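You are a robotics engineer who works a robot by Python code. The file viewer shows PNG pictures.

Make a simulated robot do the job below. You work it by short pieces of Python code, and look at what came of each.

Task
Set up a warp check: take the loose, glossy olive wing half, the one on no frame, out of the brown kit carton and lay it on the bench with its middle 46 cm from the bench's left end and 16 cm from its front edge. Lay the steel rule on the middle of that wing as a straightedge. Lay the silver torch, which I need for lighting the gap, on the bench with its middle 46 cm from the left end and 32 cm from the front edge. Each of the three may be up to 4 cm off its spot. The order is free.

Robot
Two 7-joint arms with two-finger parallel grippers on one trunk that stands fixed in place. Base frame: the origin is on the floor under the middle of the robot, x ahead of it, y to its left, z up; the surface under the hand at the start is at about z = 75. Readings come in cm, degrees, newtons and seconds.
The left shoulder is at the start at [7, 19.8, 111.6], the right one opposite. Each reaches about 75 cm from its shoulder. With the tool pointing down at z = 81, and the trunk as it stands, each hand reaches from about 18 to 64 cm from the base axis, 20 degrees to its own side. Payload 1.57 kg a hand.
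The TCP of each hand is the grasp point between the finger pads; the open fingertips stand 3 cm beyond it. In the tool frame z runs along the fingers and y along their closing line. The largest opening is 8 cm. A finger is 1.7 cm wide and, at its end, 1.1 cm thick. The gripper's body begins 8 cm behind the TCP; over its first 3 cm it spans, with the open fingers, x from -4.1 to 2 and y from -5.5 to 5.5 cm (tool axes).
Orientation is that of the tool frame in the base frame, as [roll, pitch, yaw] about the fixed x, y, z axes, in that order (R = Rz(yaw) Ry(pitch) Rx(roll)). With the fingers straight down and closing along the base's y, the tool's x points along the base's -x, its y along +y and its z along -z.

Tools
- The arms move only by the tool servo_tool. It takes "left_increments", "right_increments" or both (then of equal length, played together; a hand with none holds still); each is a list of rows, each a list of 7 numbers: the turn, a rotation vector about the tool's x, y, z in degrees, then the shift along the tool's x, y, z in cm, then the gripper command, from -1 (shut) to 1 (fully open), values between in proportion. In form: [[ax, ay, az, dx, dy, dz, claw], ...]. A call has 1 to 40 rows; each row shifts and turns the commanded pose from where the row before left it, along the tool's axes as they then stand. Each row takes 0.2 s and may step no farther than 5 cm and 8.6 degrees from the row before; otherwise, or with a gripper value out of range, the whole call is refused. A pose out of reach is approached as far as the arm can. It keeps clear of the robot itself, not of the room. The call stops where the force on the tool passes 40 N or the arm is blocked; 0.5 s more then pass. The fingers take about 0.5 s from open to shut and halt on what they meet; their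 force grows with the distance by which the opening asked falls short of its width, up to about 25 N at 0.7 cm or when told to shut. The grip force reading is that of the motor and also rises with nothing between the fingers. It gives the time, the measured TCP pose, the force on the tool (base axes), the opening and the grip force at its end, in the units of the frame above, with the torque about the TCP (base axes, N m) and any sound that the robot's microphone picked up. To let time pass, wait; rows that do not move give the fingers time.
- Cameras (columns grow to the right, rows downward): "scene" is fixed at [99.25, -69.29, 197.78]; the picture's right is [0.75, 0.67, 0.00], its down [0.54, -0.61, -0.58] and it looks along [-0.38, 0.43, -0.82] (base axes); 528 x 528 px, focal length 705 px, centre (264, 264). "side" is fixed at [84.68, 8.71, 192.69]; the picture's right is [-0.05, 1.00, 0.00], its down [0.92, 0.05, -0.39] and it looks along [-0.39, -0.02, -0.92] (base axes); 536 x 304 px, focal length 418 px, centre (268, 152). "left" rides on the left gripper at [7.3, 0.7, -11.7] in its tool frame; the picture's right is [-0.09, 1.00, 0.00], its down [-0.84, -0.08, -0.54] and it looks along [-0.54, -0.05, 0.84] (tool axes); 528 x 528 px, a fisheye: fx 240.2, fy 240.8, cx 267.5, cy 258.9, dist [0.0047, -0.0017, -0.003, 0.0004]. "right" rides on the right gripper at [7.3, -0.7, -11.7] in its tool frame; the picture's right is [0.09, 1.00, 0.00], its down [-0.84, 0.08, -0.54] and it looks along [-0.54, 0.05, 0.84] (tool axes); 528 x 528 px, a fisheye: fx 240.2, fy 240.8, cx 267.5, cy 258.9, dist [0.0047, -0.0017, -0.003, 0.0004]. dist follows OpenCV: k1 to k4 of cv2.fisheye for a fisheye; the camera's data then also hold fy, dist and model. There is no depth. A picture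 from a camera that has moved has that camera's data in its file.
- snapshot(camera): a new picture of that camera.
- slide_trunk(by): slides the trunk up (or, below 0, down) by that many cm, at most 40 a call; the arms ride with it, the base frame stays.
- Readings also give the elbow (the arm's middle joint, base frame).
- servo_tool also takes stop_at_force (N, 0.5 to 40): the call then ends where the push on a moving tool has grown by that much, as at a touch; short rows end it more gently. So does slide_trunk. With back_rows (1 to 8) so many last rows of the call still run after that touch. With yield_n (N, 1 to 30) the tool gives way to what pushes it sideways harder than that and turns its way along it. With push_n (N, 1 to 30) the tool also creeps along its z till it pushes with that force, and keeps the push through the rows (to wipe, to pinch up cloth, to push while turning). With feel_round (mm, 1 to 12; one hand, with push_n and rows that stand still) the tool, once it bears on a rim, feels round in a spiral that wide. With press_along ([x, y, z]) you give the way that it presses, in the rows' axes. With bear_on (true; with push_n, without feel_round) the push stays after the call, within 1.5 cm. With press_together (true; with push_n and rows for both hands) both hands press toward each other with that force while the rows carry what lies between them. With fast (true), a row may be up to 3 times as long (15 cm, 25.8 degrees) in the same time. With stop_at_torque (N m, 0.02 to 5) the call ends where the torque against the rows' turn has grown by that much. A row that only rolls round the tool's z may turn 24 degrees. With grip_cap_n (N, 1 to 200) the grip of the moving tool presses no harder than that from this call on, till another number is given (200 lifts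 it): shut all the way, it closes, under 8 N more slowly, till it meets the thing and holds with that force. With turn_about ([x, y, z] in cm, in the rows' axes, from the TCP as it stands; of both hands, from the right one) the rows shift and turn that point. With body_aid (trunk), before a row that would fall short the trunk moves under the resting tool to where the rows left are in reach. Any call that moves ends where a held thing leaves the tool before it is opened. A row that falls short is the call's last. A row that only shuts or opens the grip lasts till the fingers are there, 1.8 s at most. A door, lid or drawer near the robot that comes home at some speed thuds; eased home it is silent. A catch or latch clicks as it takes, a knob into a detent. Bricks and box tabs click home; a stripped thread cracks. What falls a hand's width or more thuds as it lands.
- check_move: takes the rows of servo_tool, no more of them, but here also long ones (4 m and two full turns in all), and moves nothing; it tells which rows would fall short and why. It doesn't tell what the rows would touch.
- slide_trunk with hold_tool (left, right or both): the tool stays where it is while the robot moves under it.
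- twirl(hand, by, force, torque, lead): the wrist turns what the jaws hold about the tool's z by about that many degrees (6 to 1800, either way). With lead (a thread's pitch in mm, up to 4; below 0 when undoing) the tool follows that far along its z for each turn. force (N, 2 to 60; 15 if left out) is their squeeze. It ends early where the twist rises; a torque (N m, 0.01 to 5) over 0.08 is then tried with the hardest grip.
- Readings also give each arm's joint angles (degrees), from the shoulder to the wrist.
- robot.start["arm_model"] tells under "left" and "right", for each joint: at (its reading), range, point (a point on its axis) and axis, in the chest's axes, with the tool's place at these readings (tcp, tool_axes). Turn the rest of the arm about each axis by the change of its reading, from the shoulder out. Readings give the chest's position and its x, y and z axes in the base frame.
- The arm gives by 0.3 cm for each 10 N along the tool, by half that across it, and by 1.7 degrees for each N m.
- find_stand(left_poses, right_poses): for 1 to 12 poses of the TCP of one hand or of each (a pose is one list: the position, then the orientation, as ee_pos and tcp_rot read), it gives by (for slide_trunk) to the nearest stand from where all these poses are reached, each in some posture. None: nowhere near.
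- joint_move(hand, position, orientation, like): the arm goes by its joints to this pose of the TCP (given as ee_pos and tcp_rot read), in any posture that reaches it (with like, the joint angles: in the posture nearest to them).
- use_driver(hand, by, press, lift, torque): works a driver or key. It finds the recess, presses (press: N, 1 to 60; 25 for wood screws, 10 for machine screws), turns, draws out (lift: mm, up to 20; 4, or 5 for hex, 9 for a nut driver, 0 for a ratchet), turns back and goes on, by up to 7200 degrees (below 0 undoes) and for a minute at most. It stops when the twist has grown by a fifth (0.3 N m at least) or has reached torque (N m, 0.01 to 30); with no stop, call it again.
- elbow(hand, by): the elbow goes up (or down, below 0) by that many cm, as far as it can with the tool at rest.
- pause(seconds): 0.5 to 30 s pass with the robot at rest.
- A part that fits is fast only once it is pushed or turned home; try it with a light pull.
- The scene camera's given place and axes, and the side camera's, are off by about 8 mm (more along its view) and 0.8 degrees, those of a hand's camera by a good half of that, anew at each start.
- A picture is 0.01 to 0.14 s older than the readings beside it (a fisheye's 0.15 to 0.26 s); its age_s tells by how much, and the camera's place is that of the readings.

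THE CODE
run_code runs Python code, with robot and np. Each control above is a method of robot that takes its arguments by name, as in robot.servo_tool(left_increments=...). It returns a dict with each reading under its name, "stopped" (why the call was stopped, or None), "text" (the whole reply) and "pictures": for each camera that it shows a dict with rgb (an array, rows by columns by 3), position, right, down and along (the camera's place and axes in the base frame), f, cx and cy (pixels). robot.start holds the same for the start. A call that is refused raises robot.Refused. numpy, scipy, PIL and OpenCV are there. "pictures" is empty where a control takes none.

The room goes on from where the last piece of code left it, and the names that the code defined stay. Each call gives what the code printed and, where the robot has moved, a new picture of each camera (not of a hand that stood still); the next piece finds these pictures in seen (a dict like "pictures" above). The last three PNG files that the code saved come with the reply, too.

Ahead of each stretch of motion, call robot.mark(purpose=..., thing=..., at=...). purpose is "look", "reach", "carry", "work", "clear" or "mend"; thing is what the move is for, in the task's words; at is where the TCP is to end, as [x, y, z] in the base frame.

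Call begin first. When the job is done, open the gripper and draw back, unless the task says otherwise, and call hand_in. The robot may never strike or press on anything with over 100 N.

Request:
begin()

```text
The code runs in /workdir/runs/start0.
t: 0.0
left_ee_pos: [51.11, 17.72, 99.03]
left_tcp_rot: [-180.0, -0.1, 180.0]
left_contact_force: [0.3, 0.0, 0.4]
left_torque: [0.01, -0.03, 0.02]
left_gripper_width: 8.0
left_finger_force: 0.0
left_joint angles: [77.1, 37.2, -57.1, 94.6, 80.7, -115.3, 52.3]
left_elbow: [27.95, 33.27, 108.42]
right_ee_pos: [43.18, -13.35, 107.99]
right_tcp_rot: [-180.0, -0.2, 180.0]
right_contact_force: [-0.4, -0.3, -0.1]
right_torque: [0.0, 0.01, 0.0]
right_gripper_width: 8.0
right_finger_force: 0.1
right_joint angles: [101.6, 40.6, -72.8, 84.1, -83.1, 115.2, -133.6]
right_elbow: [27.19, -33.86, 116.83]
trunk travel left (down, up): [-69.0, 25.0]
chest position: [0.43, 0.01, 111.57]
chest axes: [[1.0, 0.0, -0.0031], [0.0, 1.0, 0.0], [0.0031, 0.0, 1.0]]
at 0 s; pictures: scene, right, left, side
```

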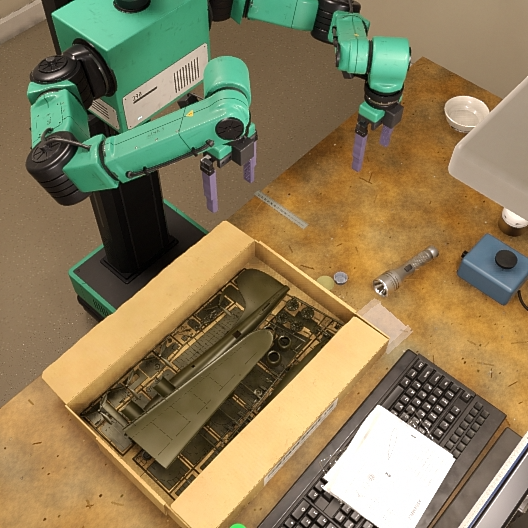

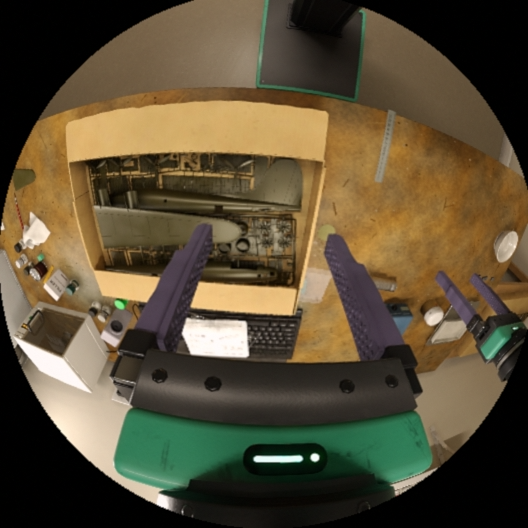

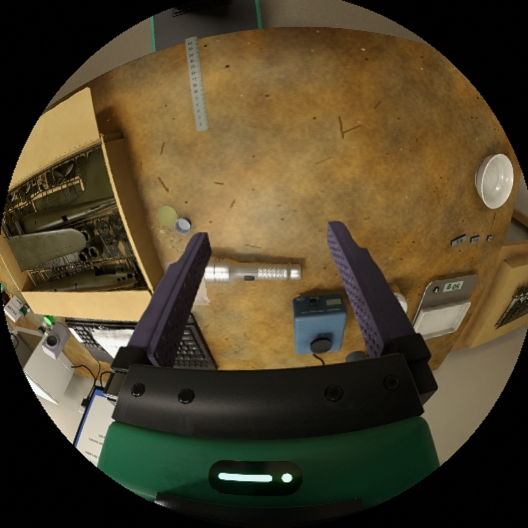

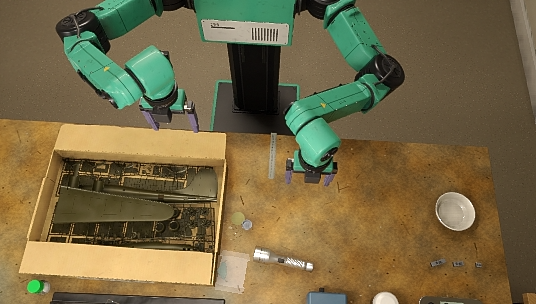

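```python
import numpy as np, cv2
from PIL import Image
S=robot.start
print(S.keys())
P0=S['pictures']
for k,p in P0.items():
    print(k,{kk:(v if kk!='rgb' else v.shape) for kk,v in p.items()})
def crop(p,box,scale,name,grid=None):
    x0,y0,x1,y1=box
    im=Image.fromarray(p['rgb'].astype(np.uint8)).crop(box).resize((int((x1-x0)*scale),int((y1-y0)*scale)),Image.BICUBIC)
    im.save(name)
crop(P0['scene'],(0,0,528,528),2,'a.png')
crop(P0['side'],(0,0,536,304),2.5,'b.png')
crop(P0['left'],(0,0,528,528),2,'c.png')
print(S['arm_model'])
```

```text
dict_keys(['stopped', 'text', 't', 'left_ee_pos', 'left_tcp_rot', 'left_contact_force', 'left_torque', 'left_gripper_width', 'left_finger_force', 'left_joint angles', 'left_elbow', 'right_ee_pos', 'right_tcp_rot', 'right_contact_force', 'right_torque', 'right_gripper_width', 'right_finger_force', 'right_joint angles', 'right_elbow', 'trunk travel left (down, up)', 'chest position', 'chest axes', 'pictures', 'arm_model'])
scene {'position': array([ 99.25, -69.29, 197.78]), 'right': array([0.7457, 0.6662, 0.    ]), 'down': array([ 0.5448, -0.6098, -0.5757]), 'along': array([-0.3835,  0.4293, -0.8177]), 'f': 705.4, 'cx': 264.0, 'cy': 264.0, 'age_s': 0.028, 'rgb': (528, 528, 3)}
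right {'position': array([ 35.61, -14.08, 119.7 ]), 'right': array([-0.0914,  0.9959, -0.001 ]), 'down': array([0.8372, 0.0774, 0.5413]), 'along': array([ 0.5391,  0.0487, -0.8408]), 'f': 240.2, 'cx': 267.5, 'cy': 258.9, 'fy': 240.8, 'dist': array([ 0.0047, -0.0017, -0.003 ,  0.0004]), 'model': 'fisheye', 'age_s': 0.208, 'rgb': (528, 528, 3)}
left {'position': array([ 43.71,  18.46, 110.69]), 'right': array([ 0.0922,  0.9957, -0.0012]), 'down': array([ 0.8374, -0.0769,  0.5411]), 'along': array([ 0.5386, -0.0508, -0.841 ]), 'f': 240.2, 'cx': 267.5, 'cy': 258.9, 'fy': 240.8, 'dist': array([ 0.0047, -0.0017, -0.003 ,  0.0004]), 'model': 'fisheye', 'age_s': 0.182, 'rgb': (528, 528, 3)}
side {'position': array([ 84.68,   8.71, 192.69]), 'right': array([-0.05  ,  0.9987,  0.    ]), 'down': array([ 0.9209,  0.0461, -0.387 ]), 'along': array([-0.3865, -0.0194, -0.9221]), 'f': 417.6, 'cx': 268.0, 'cy': 152.0, 'age_s': 0.031, 'rgb': (304, 536, 3)}
{'left': {'at': [77.09, 37.2, -57.15, 94.56, 80.7, -115.3, 52.26], 'range': [[-66.0, 170.0], [-23.0, 147.0], [-147.0, 147.0], [2.0, 144.0], [-164.0, 164.0], [-115.0, 115.0], [-172.0, 172.0]], 'point': [[6.66, 13.35, 0.05], [6.66, 19.84, 0.05], [12.48, 24.37, -1.26], [27.78, 33.08, -3.17], [35.09, 28.08, 0.35], [50.32, 17.73, 8.72], [50.35, 17.73, 3.22]], 'axis': [[0.0, -1.0, 0.0], [0.2203, 0.0, 0.9754], [-0.777, -0.6046, 0.1755], [0.1348, -0.4321, -0.8917], [-0.5512, 0.7151, -0.4299], [-0.7908, -0.612, -0.0042], [-0.005, -0.0004, 1.0]], 'slides': [False, False, False, False, False, False, False], 'tcp': [50.43, 17.74, -12.28], 'tool_axes': [[-1.0, 0.0001, -0.005], [0.0001, 1.0, 0.0004], [0.005, 0.0004, -1.0]]}, 'right': {'at': [101.63, 40.64, -72.85, 84.13, -83.13, 115.24, -133.63], 'range': [[-66.0, 170.0], [-23.0, 147.0], [-147.0, 147.0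], [2.0, 144.0], [-164.0, 164.0], [-115.0, 115.0], [-172.0, 172.0]], 'point': [[6.66, -13.35, 0.05], [6.66, -19.84, 0.05], [12.22, -24.72, 1.21], [26.74, -34.09, 5.09], [34.31, -30.13, 9.32], [42.22, -13.47, 17.63], [42.24, -13.47, 12.13]], 'axis': [[0.0, -1.0, 0.0], [0.2046, 0.0, -0.9789], [0.7428, -0.6513, 0.1552], [-0.3835, -0.2238, 0.896], [0.6219, 0.6547, 0.4297], [-0.7237, 0.6901, -0.0038], [0.0052, -0.0001, -1.0]], 'slides': [False, False, False, False, False, False, False], 'tcp': [42.32, -13.47, -3.37], 'tool_axes': [[-1.0, 0.0001, -0.0052], [0.0001, 1.0, -0.0001], [0.0052, -0.0001, -1.0]]}}
at 0 s; pictures: a.png, b.png, c.png
```

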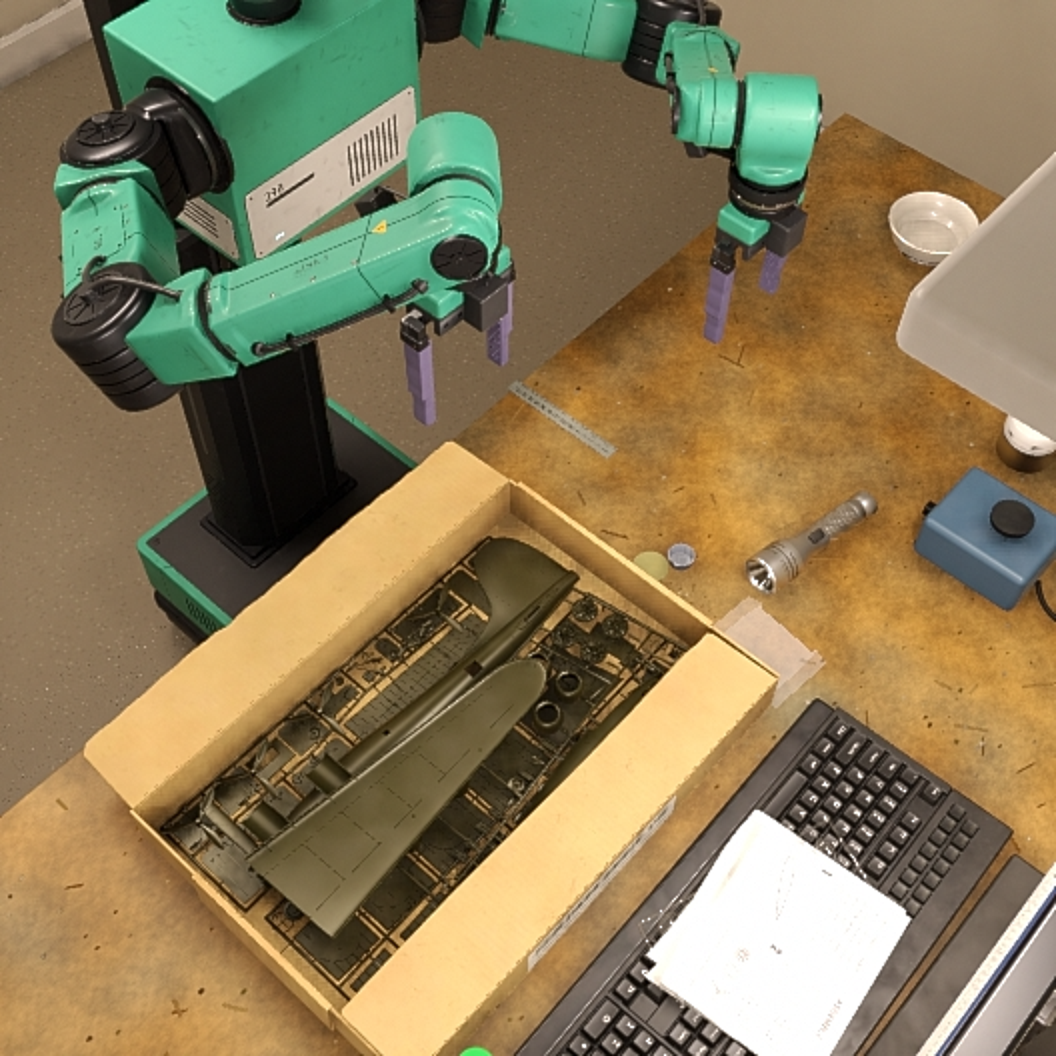

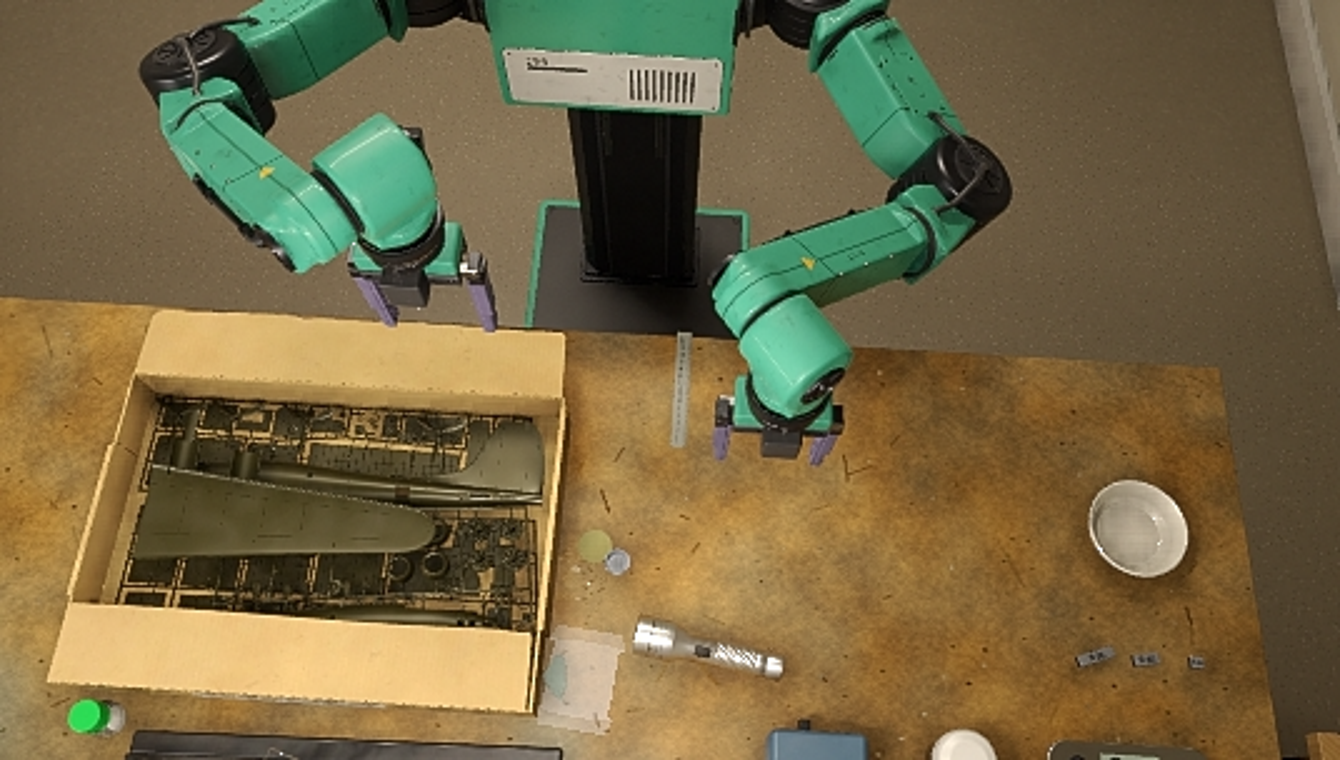

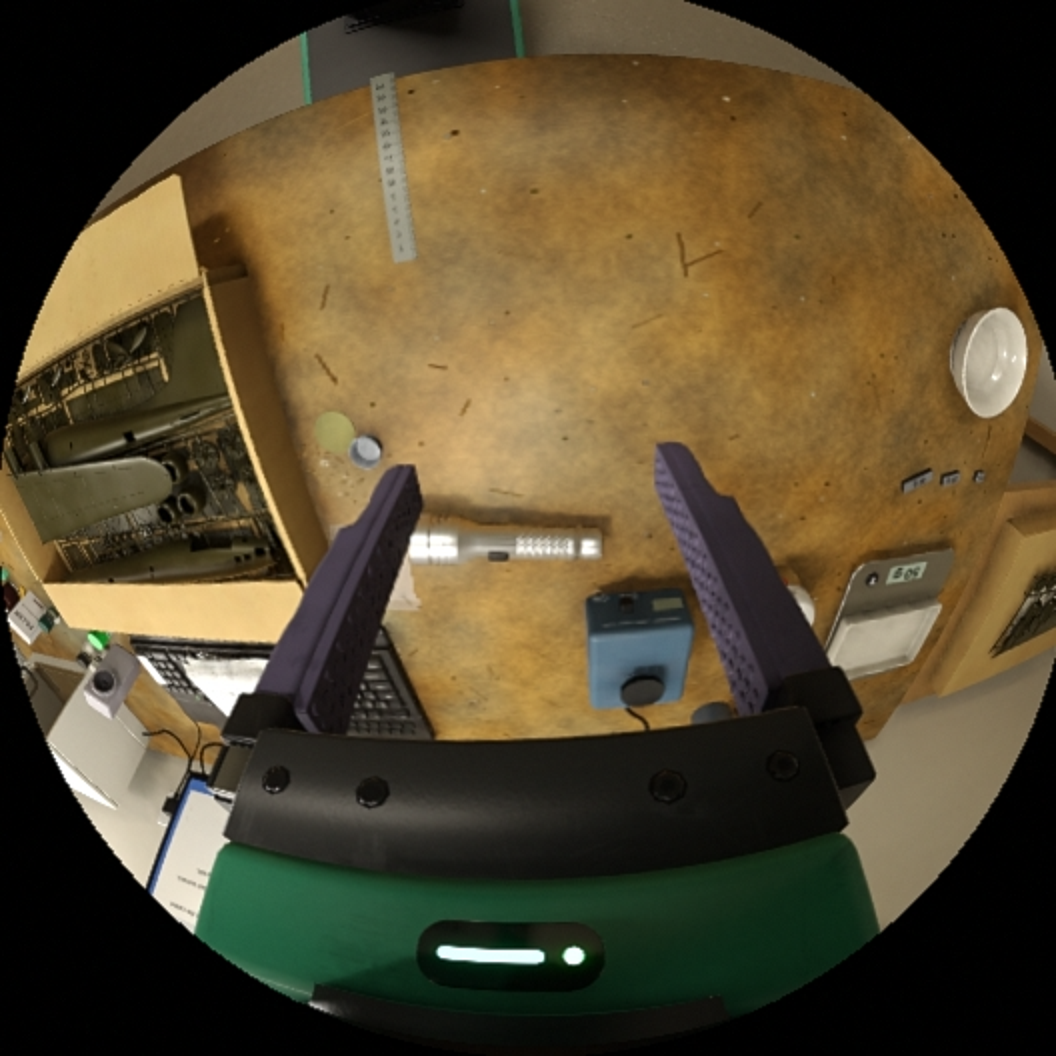

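```python
from scipy.spatial.transform import Rotation as Rot
def ray(p,u,v):
    if p.get('model')=='fisheye':
        K=np.array([[p['f'],0,p['cx']],[0,p['fy'],p['cy']],[0,0,1.]])
        xd=(u-p['cx'])/p['f']; yd=(v-p['cy'])/p['fy']
        td=np.hypot(xd,yd); th=td; k=p['dist']
        for i in range(20):
            th=td/(1+k[0]*th**2+k[1]*th**4+k[2]*th**6+k[3]*th**8)
        s=np.sin(th)/max(td,1e-9)
        d=np.array([xd*s,yd*s,np.cos(th)])
    else:
        d=np.array([(u-p['cx'])/p['f'],(v-p['cy'])/p['f'],1.])
    w=d[0]*np.array(p['right'])+d[1]*np.array(p['down'])+d[2]*np.array(p['along'])
    return np.array(p['position'],float),w/np.linalg.norm(w)
def onz(p,u,v,z):
    o,d=ray(p,u,v); return o+d*(z-o[2])/d[2]
def proj(p,X):
    X=np.asarray(X,float); q=X-np.array(p['position'])
    x=q@np.array(p['right']); y=q@np.array(p['down']); z=q@np.array(p['along'])
    if p.get('model')=='fisheye':
        r=np.hypot(x,y); th=np.arctan2(r,z); k=p['dist']
        td=th*(1+k[0]*th**2+k[1]*th**4+k[2]*th**6+k[3]*th**8)
        return np.stack([p['cx']+p['f']*td*x/np.maximum(r,1e-9),p['cy']+p['fy']*td*y/np.maximum(r,1e-9)],-1)
    return np.stack([p['cx']+p['f']*x/z,p['cy']+p['f']*y/z],-1)
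def tri(obs):
    A=np.zeros((3,3));b=np.zeros(3);rs=[]
    for p,u,v in obs:
        o,d=ray(p,u,v);M=np.eye(3)-np.outer(d,d);A+=M;b+=M@o;rs.append((o,d))
    X=np.linalg.solve(A,b)
    return X,[round(float(np.linalg.norm(np.cross(X-o,d))),2) for o,d in rs]
def avg(cam,n=6):
    ps=[robot.snapshot(camera=cam)['pictures'][cam] for i in range(n)]
    p=dict(ps[-1]); p['rgb']=np.mean([q['rgb'].astype(float) for q in ps],0)
    return p
from PIL import ImageDraw
def cropg(p,box,scale,name=None,step=10,gamma=1.0,pts=None):
    x0,y0,x1,y1=box
    a=(255*(np.clip(p['rgb'],0,255)/255.)**gamma).astype(np.uint8)
    im=Image.fromarray(a).crop(box).resize((int((x1-x0)*scale),int((y1-y0)*scale)),Image.BICUBIC)
    d=ImageDraw.Draw(im)
    for x in range((x0//step+1)*step,x1,step):
        X=(x-x0+.5)*scale; d.line([X,0,X,8],fill=(255,0,0)); d.text((X+2,8),str(x),fill=(255,255,255))
    for y in range((y0//step+1)*step,y1,step):
        Y=(y-y0+.5)*scale; d.line([0,Y,8,Y],fill=(255,0,0)); d.text((10,Y-5),str(y),fill=(255,255,255))
    if pts is not None:
        for u,v in pts:
            X=(u-x0+.5)*scale;Y=(v-y0+.5)*scale
            d.ellipse([X-2,Y-2,X+2,Y+2],outline=(255,0,0))
    if name: im.save(name)
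    return im
def ortho(p,xr,yr,z,ppc,name=None,gamma=1.0,step=5):
    # picture: rows = x growing down, cols = y growing right
    xs=np.arange(xr[0],xr[1],1/ppc); ys=np.arange(yr[0],yr[1],1/ppc)
    X,Y=np.meshgrid(xs,ys,indexing='ij')
    uv=proj(p,np.stack([X,Y,np.full_like(X,z)],-1)).astype(np.float32)
    a=(255*(np.clip(p['rgb'],0,255)/255.)**gamma).astype(np.uint8)
    o=cv2.remap(a,uv[...,0],uv[...,1],cv2.INTER_CUBIC)
    im=Image.fromarray(o); d=ImageDraw.Draw(im)
    for x in range(int(np.ceil(xr[0]/step))*step,int(xr[1])+1,step):
        d.text((2,(x-xr[0])*ppc),str(x),fill=(255,255,255))
        for y in range(int(np.ceil(yr[0]/step))*step,int(yr[1])+1,step):
            U=(y-yr[0])*ppc;V=(x-xr[0])*ppc
            d.line([U-3,V,U+3,V],fill=(0,255,255));d.line([U,V-3,U,V+3],fill=(0,255,255))
    for y in range(int(np.ceil(yr[0]/step))*step,int(yr[1])+1,step):
        d.text(((y-yr[0])*ppc,2),str(y),fill=(255,255,255))
    if name: im.save(name)
    return im
A0={c:avg(c) for c in ['scene','side','left','right']}
print(robot.snapshot(camera='side')['text'])
ortho(A0['side'],(15,85),(-60,85),75,9,'a.png')
ortho(A0['scene'],(15,85),(-60,85),75,9,'b.png')
ortho(A0['left'],(15,85),(-60,85),75,9,'c.png')
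```

```text
taken
at 0 s; pictures: a.png, b.png, c.png
```

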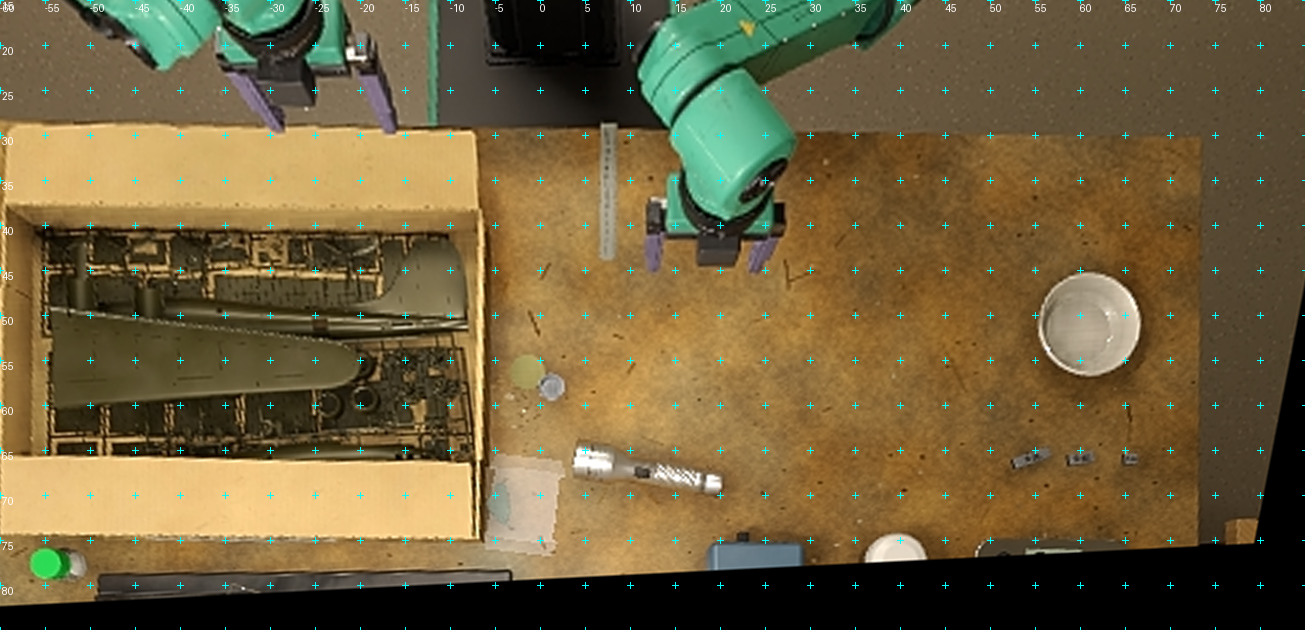

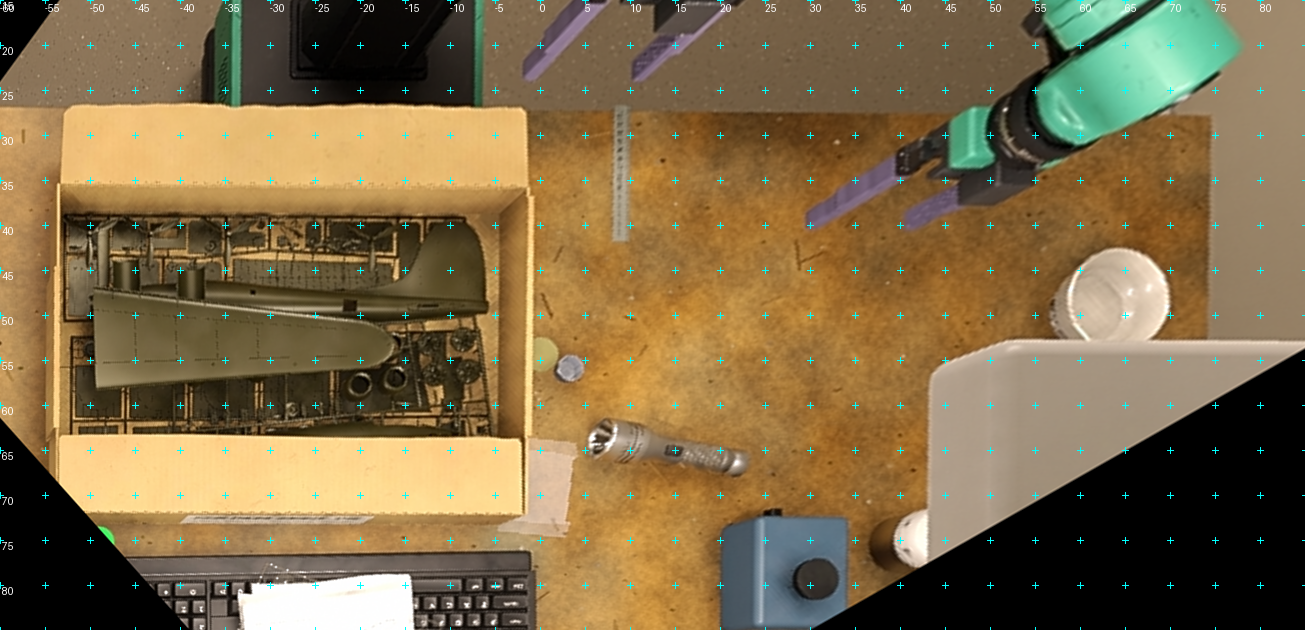

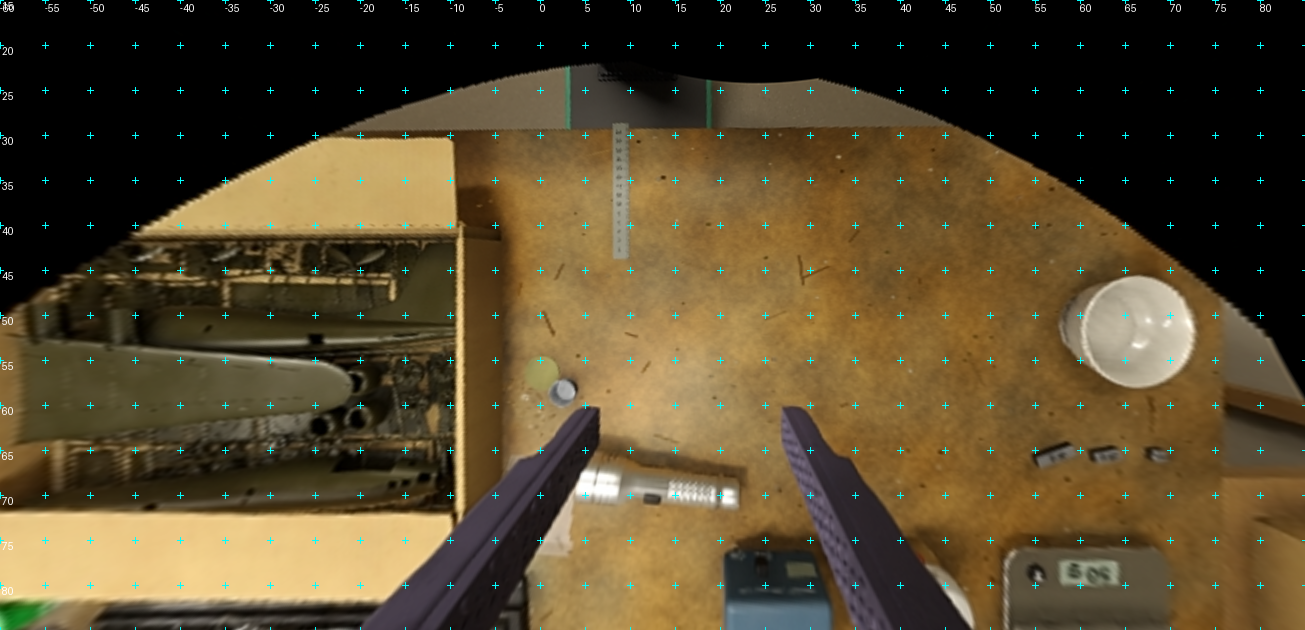

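```python
ortho(A0['right'],(15,85),(-60,85),75,9,'a.png')
cropg(A0['scene'],(60,240,360,520),4,'b.png',gamma=0.7,step=20)
cropg(A0['right'],(70,130,330,320),5,'c.png',gamma=0.7,step=20)
```

```text
at 0 s; pictures: a.png, b.png, c.png
```

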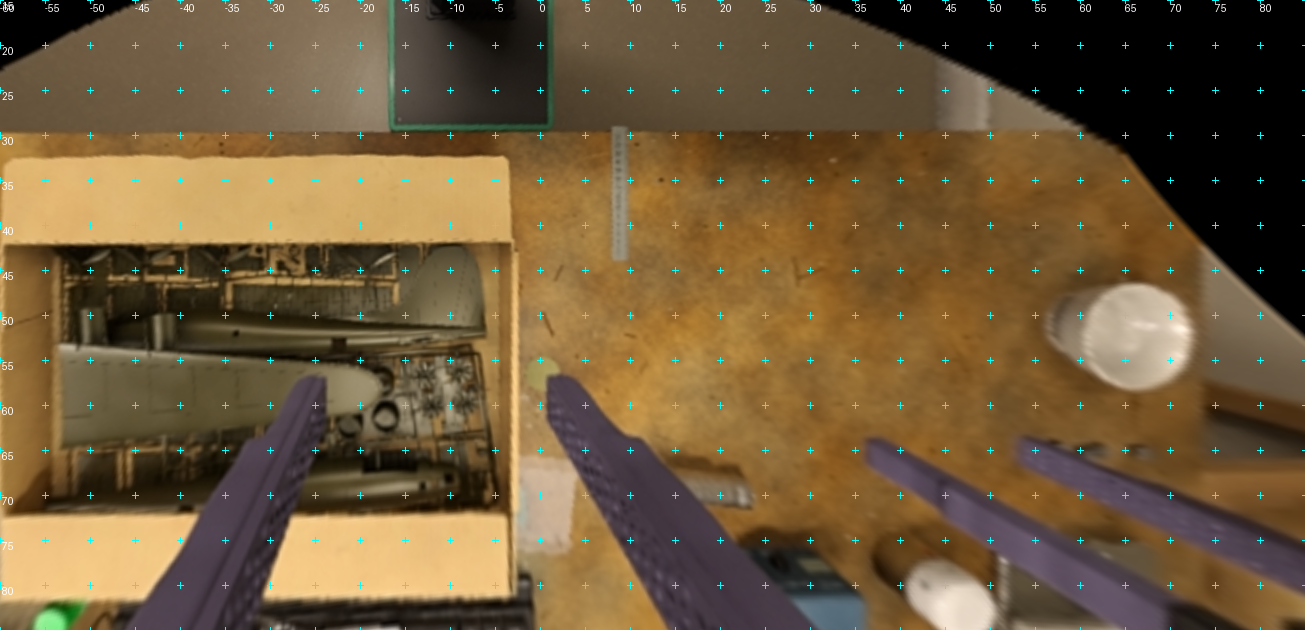

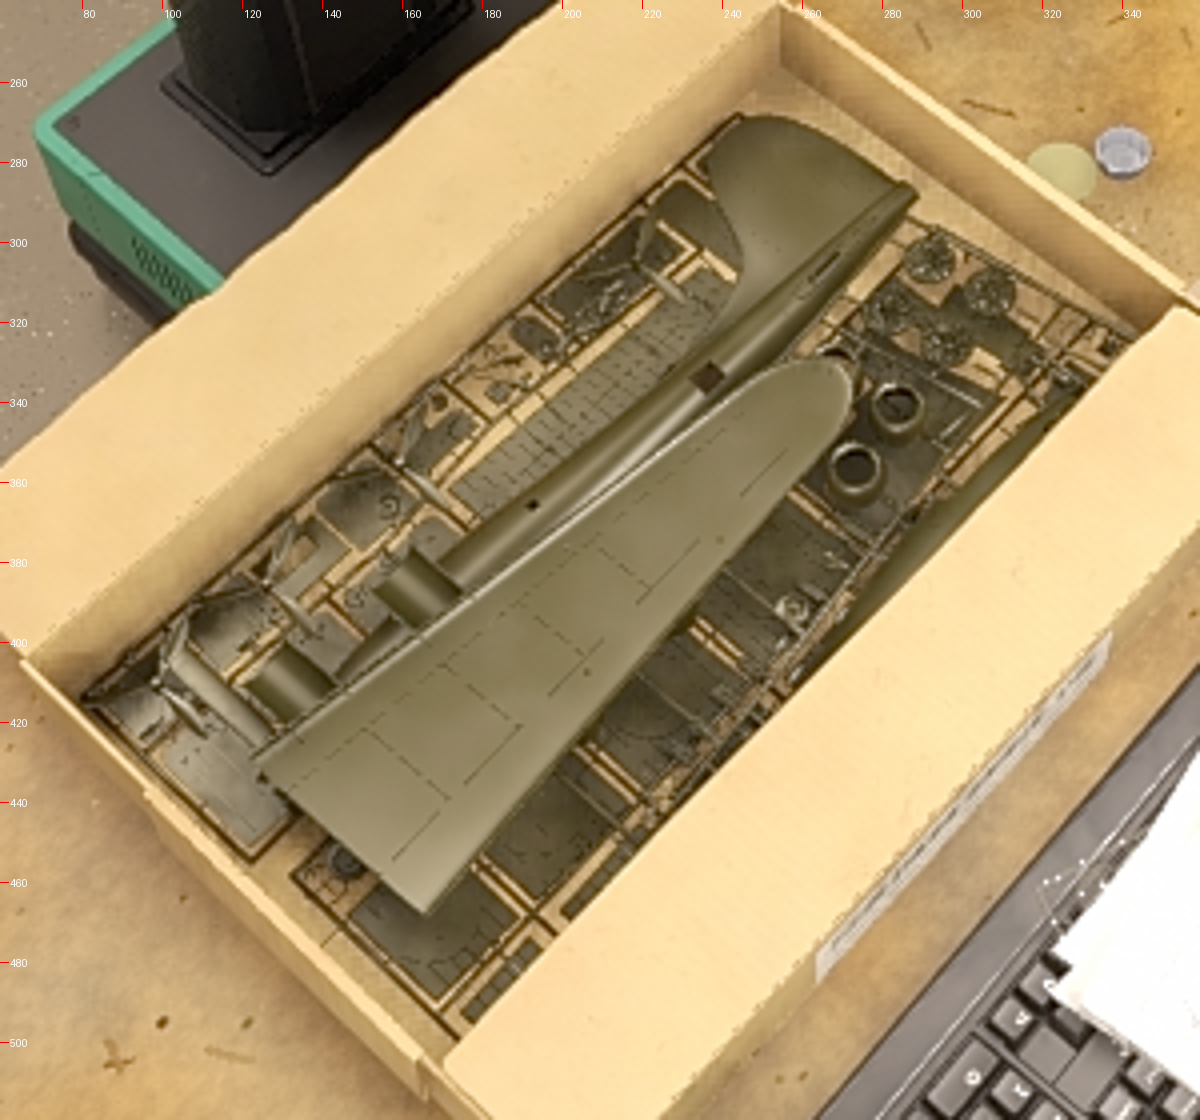

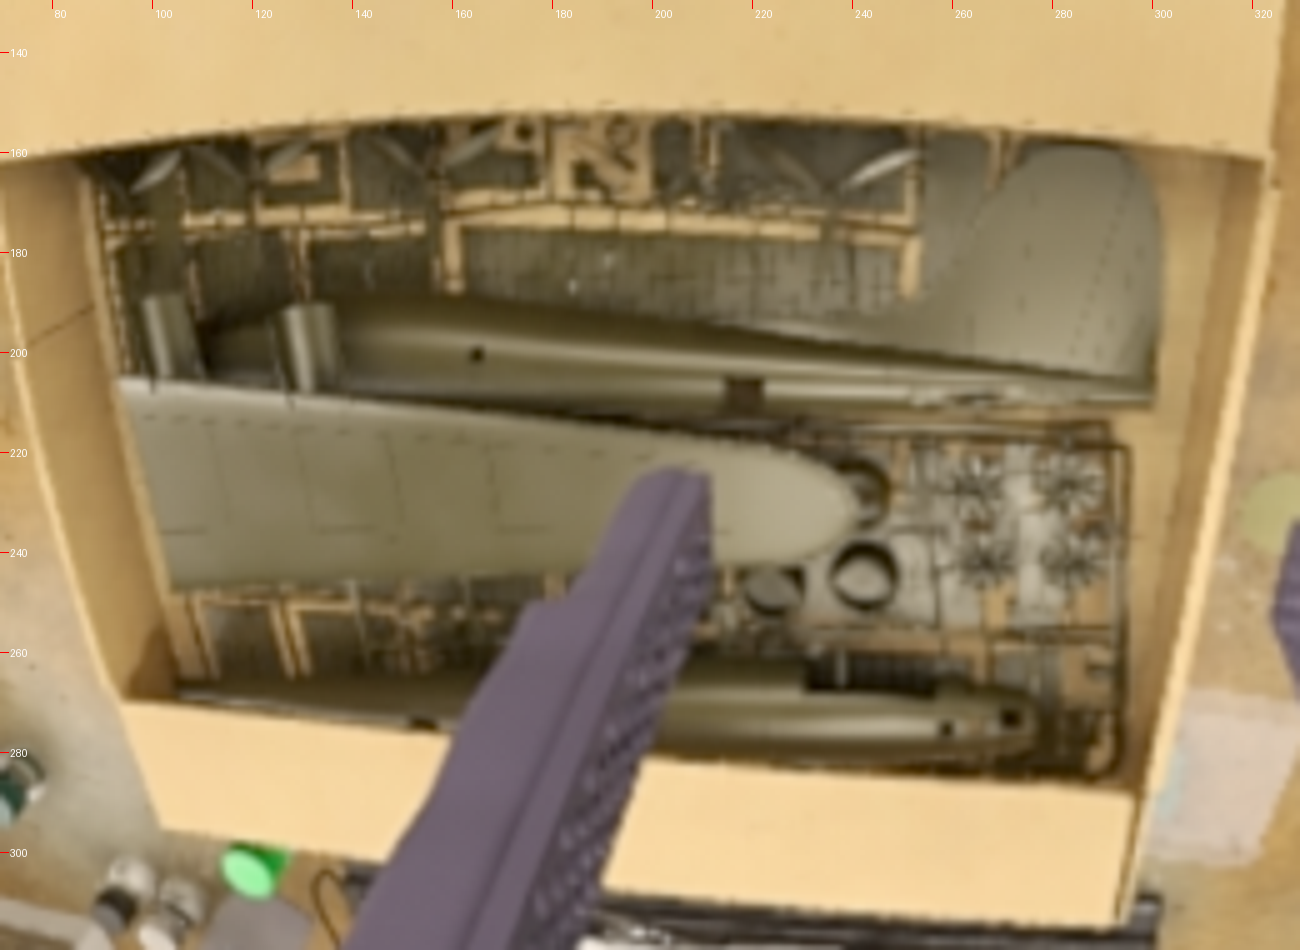

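```python
def orth_arr(p,xr,yr,z,ppc):
    xs=np.arange(xr[0],xr[1],1/ppc); ys=np.arange(yr[0],yr[1],1/ppc)
    X,Y=np.meshgrid(xs,ys,indexing='ij')
    uv=proj(p,np.stack([X,Y,np.full_like(X,z)],-1)).astype(np.float32)
    return cv2.remap(p['rgb'].astype(np.float32),uv[...,0],uv[...,1],cv2.INTER_CUBIC)
ppc=8;XR=(15,95);YR=(-80,90)
O={c:orth_arr(A0[c],XR,YR,75,ppc) for c in A0}
def hp(a):
    g=np.log(np.maximum(a.mean(2),5)); return (cv2.GaussianBlur(g,(0,0),1.5)-cv2.GaussianBlur(g,(0,0),10)).astype(np.float32)
H={c:hp(O[c]) for c in O}
tracks=[]
for x in np.arange(34,75,4.):
    for y in np.arange(0,72,4.):
        i=int((x-XR[0])*ppc);j=int((y-YR[0])*ppc);h=26;s=28
        T=H['side'][i-h:i+h,j-h:j+h]
        tr={'side':proj(A0['side'],[x,y,75])}
        info={}
        for c in ['scene','left','right']:
            W=H[c][i-h-s:i+h+s,j-h-s:j+h+s]
            m=cv2.matchTemplate(W,T,cv2.TM_CCOEFF_NORMED)
            _,mx,_,loc=cv2.minMaxLoc(m)
            a,b=loc[1],loc[0]
            if mx>0.75 and 0<a<2*s and 0<b<2*s:
                da=.5*(m[a-1,b]-m[a+1,b])/(m[a-1,b]-2*mx+m[a+1,b]); db=.5*(m[a,b-1]-m[a,b+1])/(m[a,b-1]-2*mx+m[a,b+1])
                dx=(a+da-s)/ppc;dy=(b+db-s)/ppc
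                tr[c]=proj(A0[c],[x+dx,y+dy,75]); info[c]=(round(dx,2),round(dy,2),round(mx,2))
        if len(tr)>=2 and T.std()<0.08:
            tracks.append(((x,y),tr)); print(x,y,round(float(T.std()),3),{k:tuple(float(q) for q in v) for k,v in info.items()})
```

```text
0273, 0.94), 'right': (-0.03999999910593033, 1.399999976158142, 0.93)}
50.0 12.0 0.038 {'scene': (-2.009999990463257, 1.3300000429153442, 0.95), 'left': (-0.18000000715255737, 1.5800000429153442, 0.93), 'right': (-0.07999999821186066, 1.3600000143051147, 0.92)}
50.0 16.0 0.033 {'scene': (-2.0199999809265137, 1.2799999713897705, 0.95), 'left': (-0.23999999463558197, 1.5700000524520874, 0.94), 'right': (-0.11999999731779099, 1.2799999713897705, 0.92)}
50.0 20.0 0.03 {'scene': (-2.069999933242798, 1.2400000095367432, 0.95), 'left': (-0.3100000023841858, 1.5700000524520874, 0.94), 'right': (-0.2199999988079071, 1.190000057220459, 0.91)}
50.0 24.0 0.034 {'scene': (-2.0899999141693115, 1.2100000381469727, 0.94), 'left': (-0.3700000047683716, 1.6100000143051147, 0.95), 'right': (-0.2800000011920929, 1.1200000047683716, 0.88)}
50.0 28.0 0.041 {'scene': (-2.119999885559082, 1.190000057220459, 0.95), 'left': (-0.41999998688697815, 1.6399999856948853, 0.95), 'right': (-0.3499999940395355, 1.090000033378601, 0.89)}
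50.0 32.0 0.038 {'scene': (-2.140000104904175, 1.1399999856948853, 0.95), 'left': (-0.5099999904632568, 1.6699999570846558, 0.93), 'right': (-0.41999998688697815, 1.0199999809265137, 0.86)}
50.0 36.0 0.039 {'scene': (-2.1700000762939453, 1.1200000047683716, 0.94), 'left': (-0.5799999833106995, 1.7100000381469727, 0.94), 'right': (-0.4699999988079071, 0.9300000071525574, 0.86)}
50.0 40.0 0.04 {'scene': (-2.180000066757202, 1.1100000143051147, 0.94), 'left': (-0.6200000047683716, 1.75, 0.94), 'right': (-0.5, 0.8700000047683716, 0.87)}
50.0 44.0 0.036 {'scene': (-2.2100000381469727, 1.0800000429153442, 0.93), 'left': (-0.6800000071525574, 1.850000023841858, 0.91), 'right': (-0.6000000238418579, 0.8500000238418579, 0.82)}
50.0 48.0 0.038 {'scene': (-2.2300000190734863, 1.0700000524520874, 0.93), 'left': (-0.75, 1.9199999570846558, 0.92), 'right': (-0.6700000166893005, 0.7900000214576721, 0.82)}
54.0 8.0 0.044 {'scene': (-2.0, 1.340000033378601, 0.93), 'left': (-0.11999999731779099, 1.6100000143051147, 0.94), 'right': (-0.07999999821186066, 1.3899999856948853, 0.9)}
54.0 12.0 0.04 {'scene': (-2.009999990463257, 1.309999942779541, 0.93), 'left': (-0.1599999964237213, 1.6299999952316284, 0.96), 'right': (-0.11999999731779099, 1.3700000047683716, 0.89)}
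54.0 16.0 0.031 {'scene': (-2.0299999713897705, 1.2599999904632568, 0.96), 'left': (-0.23999999463558197, 1.6299999952316284, 0.95), 'right': (-0.1899999976158142, 1.309999942779541, 0.88)}
54.0 20.0 0.033 {'scene': (-2.059999942779541, 1.2200000286102295, 0.96), 'left': (-0.28999999165534973, 1.649999976158142, 0.95), 'right': (-0.2800000011920929, 1.25, 0.92)}
54.0 24.0 0.037 {'scene': (-2.0899999141693115, 1.2000000476837158, 0.96), 'left': (-0.3499999940395355, 1.6699999570846558, 0.96), 'right': (-0.3400000035762787, 1.2100000381469727, 0.9)}
54.0 28.0 0.038 {'scene': (-2.0999999046325684, 1.159999966621399, 0.96), 'left': (-0.4099999964237213, 1.690000057220459, 0.95), 'right': (-0.4000000059604645, 1.1299999952316284, 0.91)}
54.0 32.0 0.039 {'scene': (-2.130000114440918, 1.1399999856948853, 0.97), 'left': (-0.49000000953674316, 1.7300000190734863, 0.96), 'right': (-0.4699999988079071, 1.0800000429153442, 0.91)}
54.0 36.0 0.038 {'scene': (-2.1600000858306885, 1.100000023841858, 0.95), 'left': (-0.550000011920929, 1.7699999809265137, 0.96), 'right': (-0.5299999713897705, 1.0199999809265137, 0.89)}
54.0 40.0 0.034 {'scene': (-2.200000047683716, 1.0700000524520874, 0.88), 'left': (-0.5899999737739563, 1.8300000429153442, 0.95), 'right': (-0.5600000023841858, 0.9399999976158142, 0.85)}
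54.0 44.0 0.045 {'left': (-0.6899999976158142, 1.899999976158142, 0.94), 'right': (-0.6700000166893005, 0.8700000047683716, 0.86)}
54.0 48.0 0.05 {'left': (-0.7099999785423279, 1.9500000476837158, 0.94), 'right': (-0.7300000190734863, 0.800000011920929, 0.84)}
58.0 4.0 0.075 {'scene': (-2.1600000858306885, 2.0999999046325684, 0.77)}
58.0 8.0 0.038 {'scene': (-2.009999990463257, 1.340000033378601, 0.93)}
58.0 12.0 0.037 {'scene': (-2.0, 1.309999942779541, 0.94), 'left': (-0.15000000596046448, 1.6399999856948853, 0.97), 'right': (-0.17000000178813934, 1.399999976158142, 0.9)}
58.0 16.0 0.032 {'scene': (-2.0399999618530273, 1.25, 0.96), 'left': (-0.23000000417232513, 1.6799999475479126, 0.94), 'right': (-0.25, 1.3700000047683716, 0.9)}
58.0 20.0 0.037 {'scene': (-2.049999952316284, 1.2200000286102295, 0.95), 'left': (-0.27000001072883606, 1.7000000476837158, 0.95), 'right': (-0.30000001192092896, 1.309999942779541, 0.88)}
58.0 24.0 0.039 {'scene': (-2.0799999237060547, 1.190000057220459, 0.96), 'right': (-0.3700000047683716, 1.25, 0.91)}
58.0 28.0 0.037 {'scene': (-2.109999895095825, 1.159999966621399, 0.97), 'right': (-0.46000000834465027, 1.1799999475479126, 0.91)}
58.0 32.0 0.04 {'scene': (-2.140000104904175, 1.1399999856948853, 0.97), 'left': (-0.4699999988079071, 1.8200000524520874, 0.9), 'right': (-0.5400000214576721, 1.1299999952316284, 0.89)}
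58.0 36.0 0.037 {'scene': (-2.1600000858306885, 1.090000033378601, 0.95), 'left': (-0.5199999809265137, 1.8300000429153442, 0.95), 'right': (-0.5899999737739563, 1.0399999618530273, 0.89)}
58.0 40.0 0.036 {'left': (-0.5699999928474426, 1.8799999952316284, 0.94), 'right': (-0.6299999952316284, 1.0, 0.86)}
58.0 44.0 0.044 {'left': (-0.6399999856948853, 1.9500000476837158, 0.94), 'right': (-0.699999988079071, 0.8700000047683716, 0.84)}
58.0 48.0 0.051 {'left': (-0.6800000071525574, 2.0, 0.94), 'right': (-0.75, 0.8299999833106995, 0.85)}
58.0 52.0 0.052 {'left': (-0.75, 2.109999895095825, 0.96), 'right': (-0.8500000238418579, 0.7900000214576721, 0.88)}
62.0 16.0 0.035 {'scene': (-2.0399999618530273, 1.2400000095367432, 0.94)}
62.0 20.0 0.035 {'scene': (-2.059999942779541, 1.2300000190734863, 0.95), 'left': (-0.28999999165534973, 1.7400000095367432, 0.89), 'right': (-0.3799999952316284, 1.3600000143051147, 0.87)}
62.0 24.0 0.036 {'scene': (-2.0899999141693115, 1.1699999570846558, 0.95), 'right': (-0.44999998807907104, 1.2699999809265137, 0.89)}
62.0 28.0 0.038 {'scene': (-2.109999895095825, 1.1399999856948853, 0.96), 'right': (-0.5099999904632568, 1.2300000190734863, 0.89)}
62.0 32.0 0.041 {'scene': (-2.130000114440918, 1.1100000143051147, 0.95), 'right': (-0.5799999833106995, 1.1399999856948853, 0.83)}
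62.0 36.0 0.034 {'scene': (-2.1500000953674316, 1.0700000524520874, 0.95), 'left': (-0.5, 1.899999976158142, 0.91)}
62.0 40.0 0.036 {'left': (-0.550000011920929, 1.9500000476837158, 0.93)}
62.0 44.0 0.037 {'left': (-0.5899999737739563, 2.0199999809265137, 0.94), 'right': (-0.7599999904632568, 0.9700000286102295, 0.81)}
62.0 48.0 0.043 {'left': (-0.6499999761581421, 2.0799999237060547, 0.94), 'right': (-0.800000011920929, 0.9200000166893005, 0.85)}
66.0 28.0 0.04 {'scene': (-2.119999885559082, 1.1399999856948853, 0.94), 'right': (-0.5600000023841858, 1.2999999523162842, 0.83)}
66.0 32.0 0.041 {'scene': (-2.140000104904175, 1.090000033378601, 0.93)}
66.0 36.0 0.04 {'scene': (-2.1700000762939453, 1.0399999618530273, 0.94)}
66.0 40.0 0.052 {'left': (-0.5400000214576721, 2.009999990463257, 0.94)}
66.0 44.0 0.05 {'left': (-0.5600000023841858, 2.0399999618530273, 0.93)}
66.0 48.0 0.041 {'left': (-0.6200000047683716, 2.119999885559082, 0.93)}
70.0 0.0 0.055 {'scene': (-2.140000104904175, 1.6699999570846558, 0.84)}
70.0 24.0 0.067 {'left': (-0.23999999463558197, 1.7999999523162842, 0.81)}
70.0 28.0 0.047 {'scene': (-2.1700000762939453, 1.1299999952316284, 0.89), 'right': (-0.6100000143051147, 1.3200000524520874, 0.82)}
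70.0 32.0 0.038 {'scene': (-2.1700000762939453, 1.0700000524520874, 0.87), 'right': (-0.6499999761581421, 1.25, 0.77)}
70.0 36.0 0.042 {'scene': (-2.180000066757202, 1.0299999713897705, 0.92)}
70.0 44.0 0.041 {'left': (-0.5199999809265137, 2.109999895095825, 0.87)}
70.0 48.0 0.039 {'left': (-0.5799999833106995, 2.190000057220459, 0.92)}
74.0 0.0 0.057 {'scene': (-2.0899999141693115, 1.5700000524520874, 0.77)}
74.0 4.0 0.066 {'scene': (-2.059999942779541, 1.4900000095367432, 0.77)}
at 0 s; pictures: none, as the robot has not moved
```

```python
def tipsof(pos):
    pos=np.array(pos); return [pos+np.array([0,s*4.55,-3]) for s in (-1,1)]
T4=tipsof(S['left_ee_pos'])+tipsof(S['right_ee_pos'])
cropg(A0['scene'],(185,100,415,230),5,'a.png',pts=[proj(A0['scene'],t) for t in T4])
cropg(A0['side'],(130,90,350,200),6,'b.png',pts=[proj(A0['side'],t) for t in T4])
cropg(A0['side'],(10,115,240,295),5.5,'c.png',gamma=0.7)
print([proj(A0['left'],t) for t in T4],[proj(A0['right'],t) for t in T4])
```

```text
[array([203.05139493, 240.10062964]), array([332.49999921, 229.47999439]), array([-63.41602406, 252.20021484]), array([-54.47305365, 241.89962554])] [array([439.57720498, 274.13152645]), array([473.80811997, 276.59196547]), array([203.16743068, 231.26099269]), array([331.70287153, 241.8122896 ])]
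at 0 s; pictures: a.png, b.png, c.png
```

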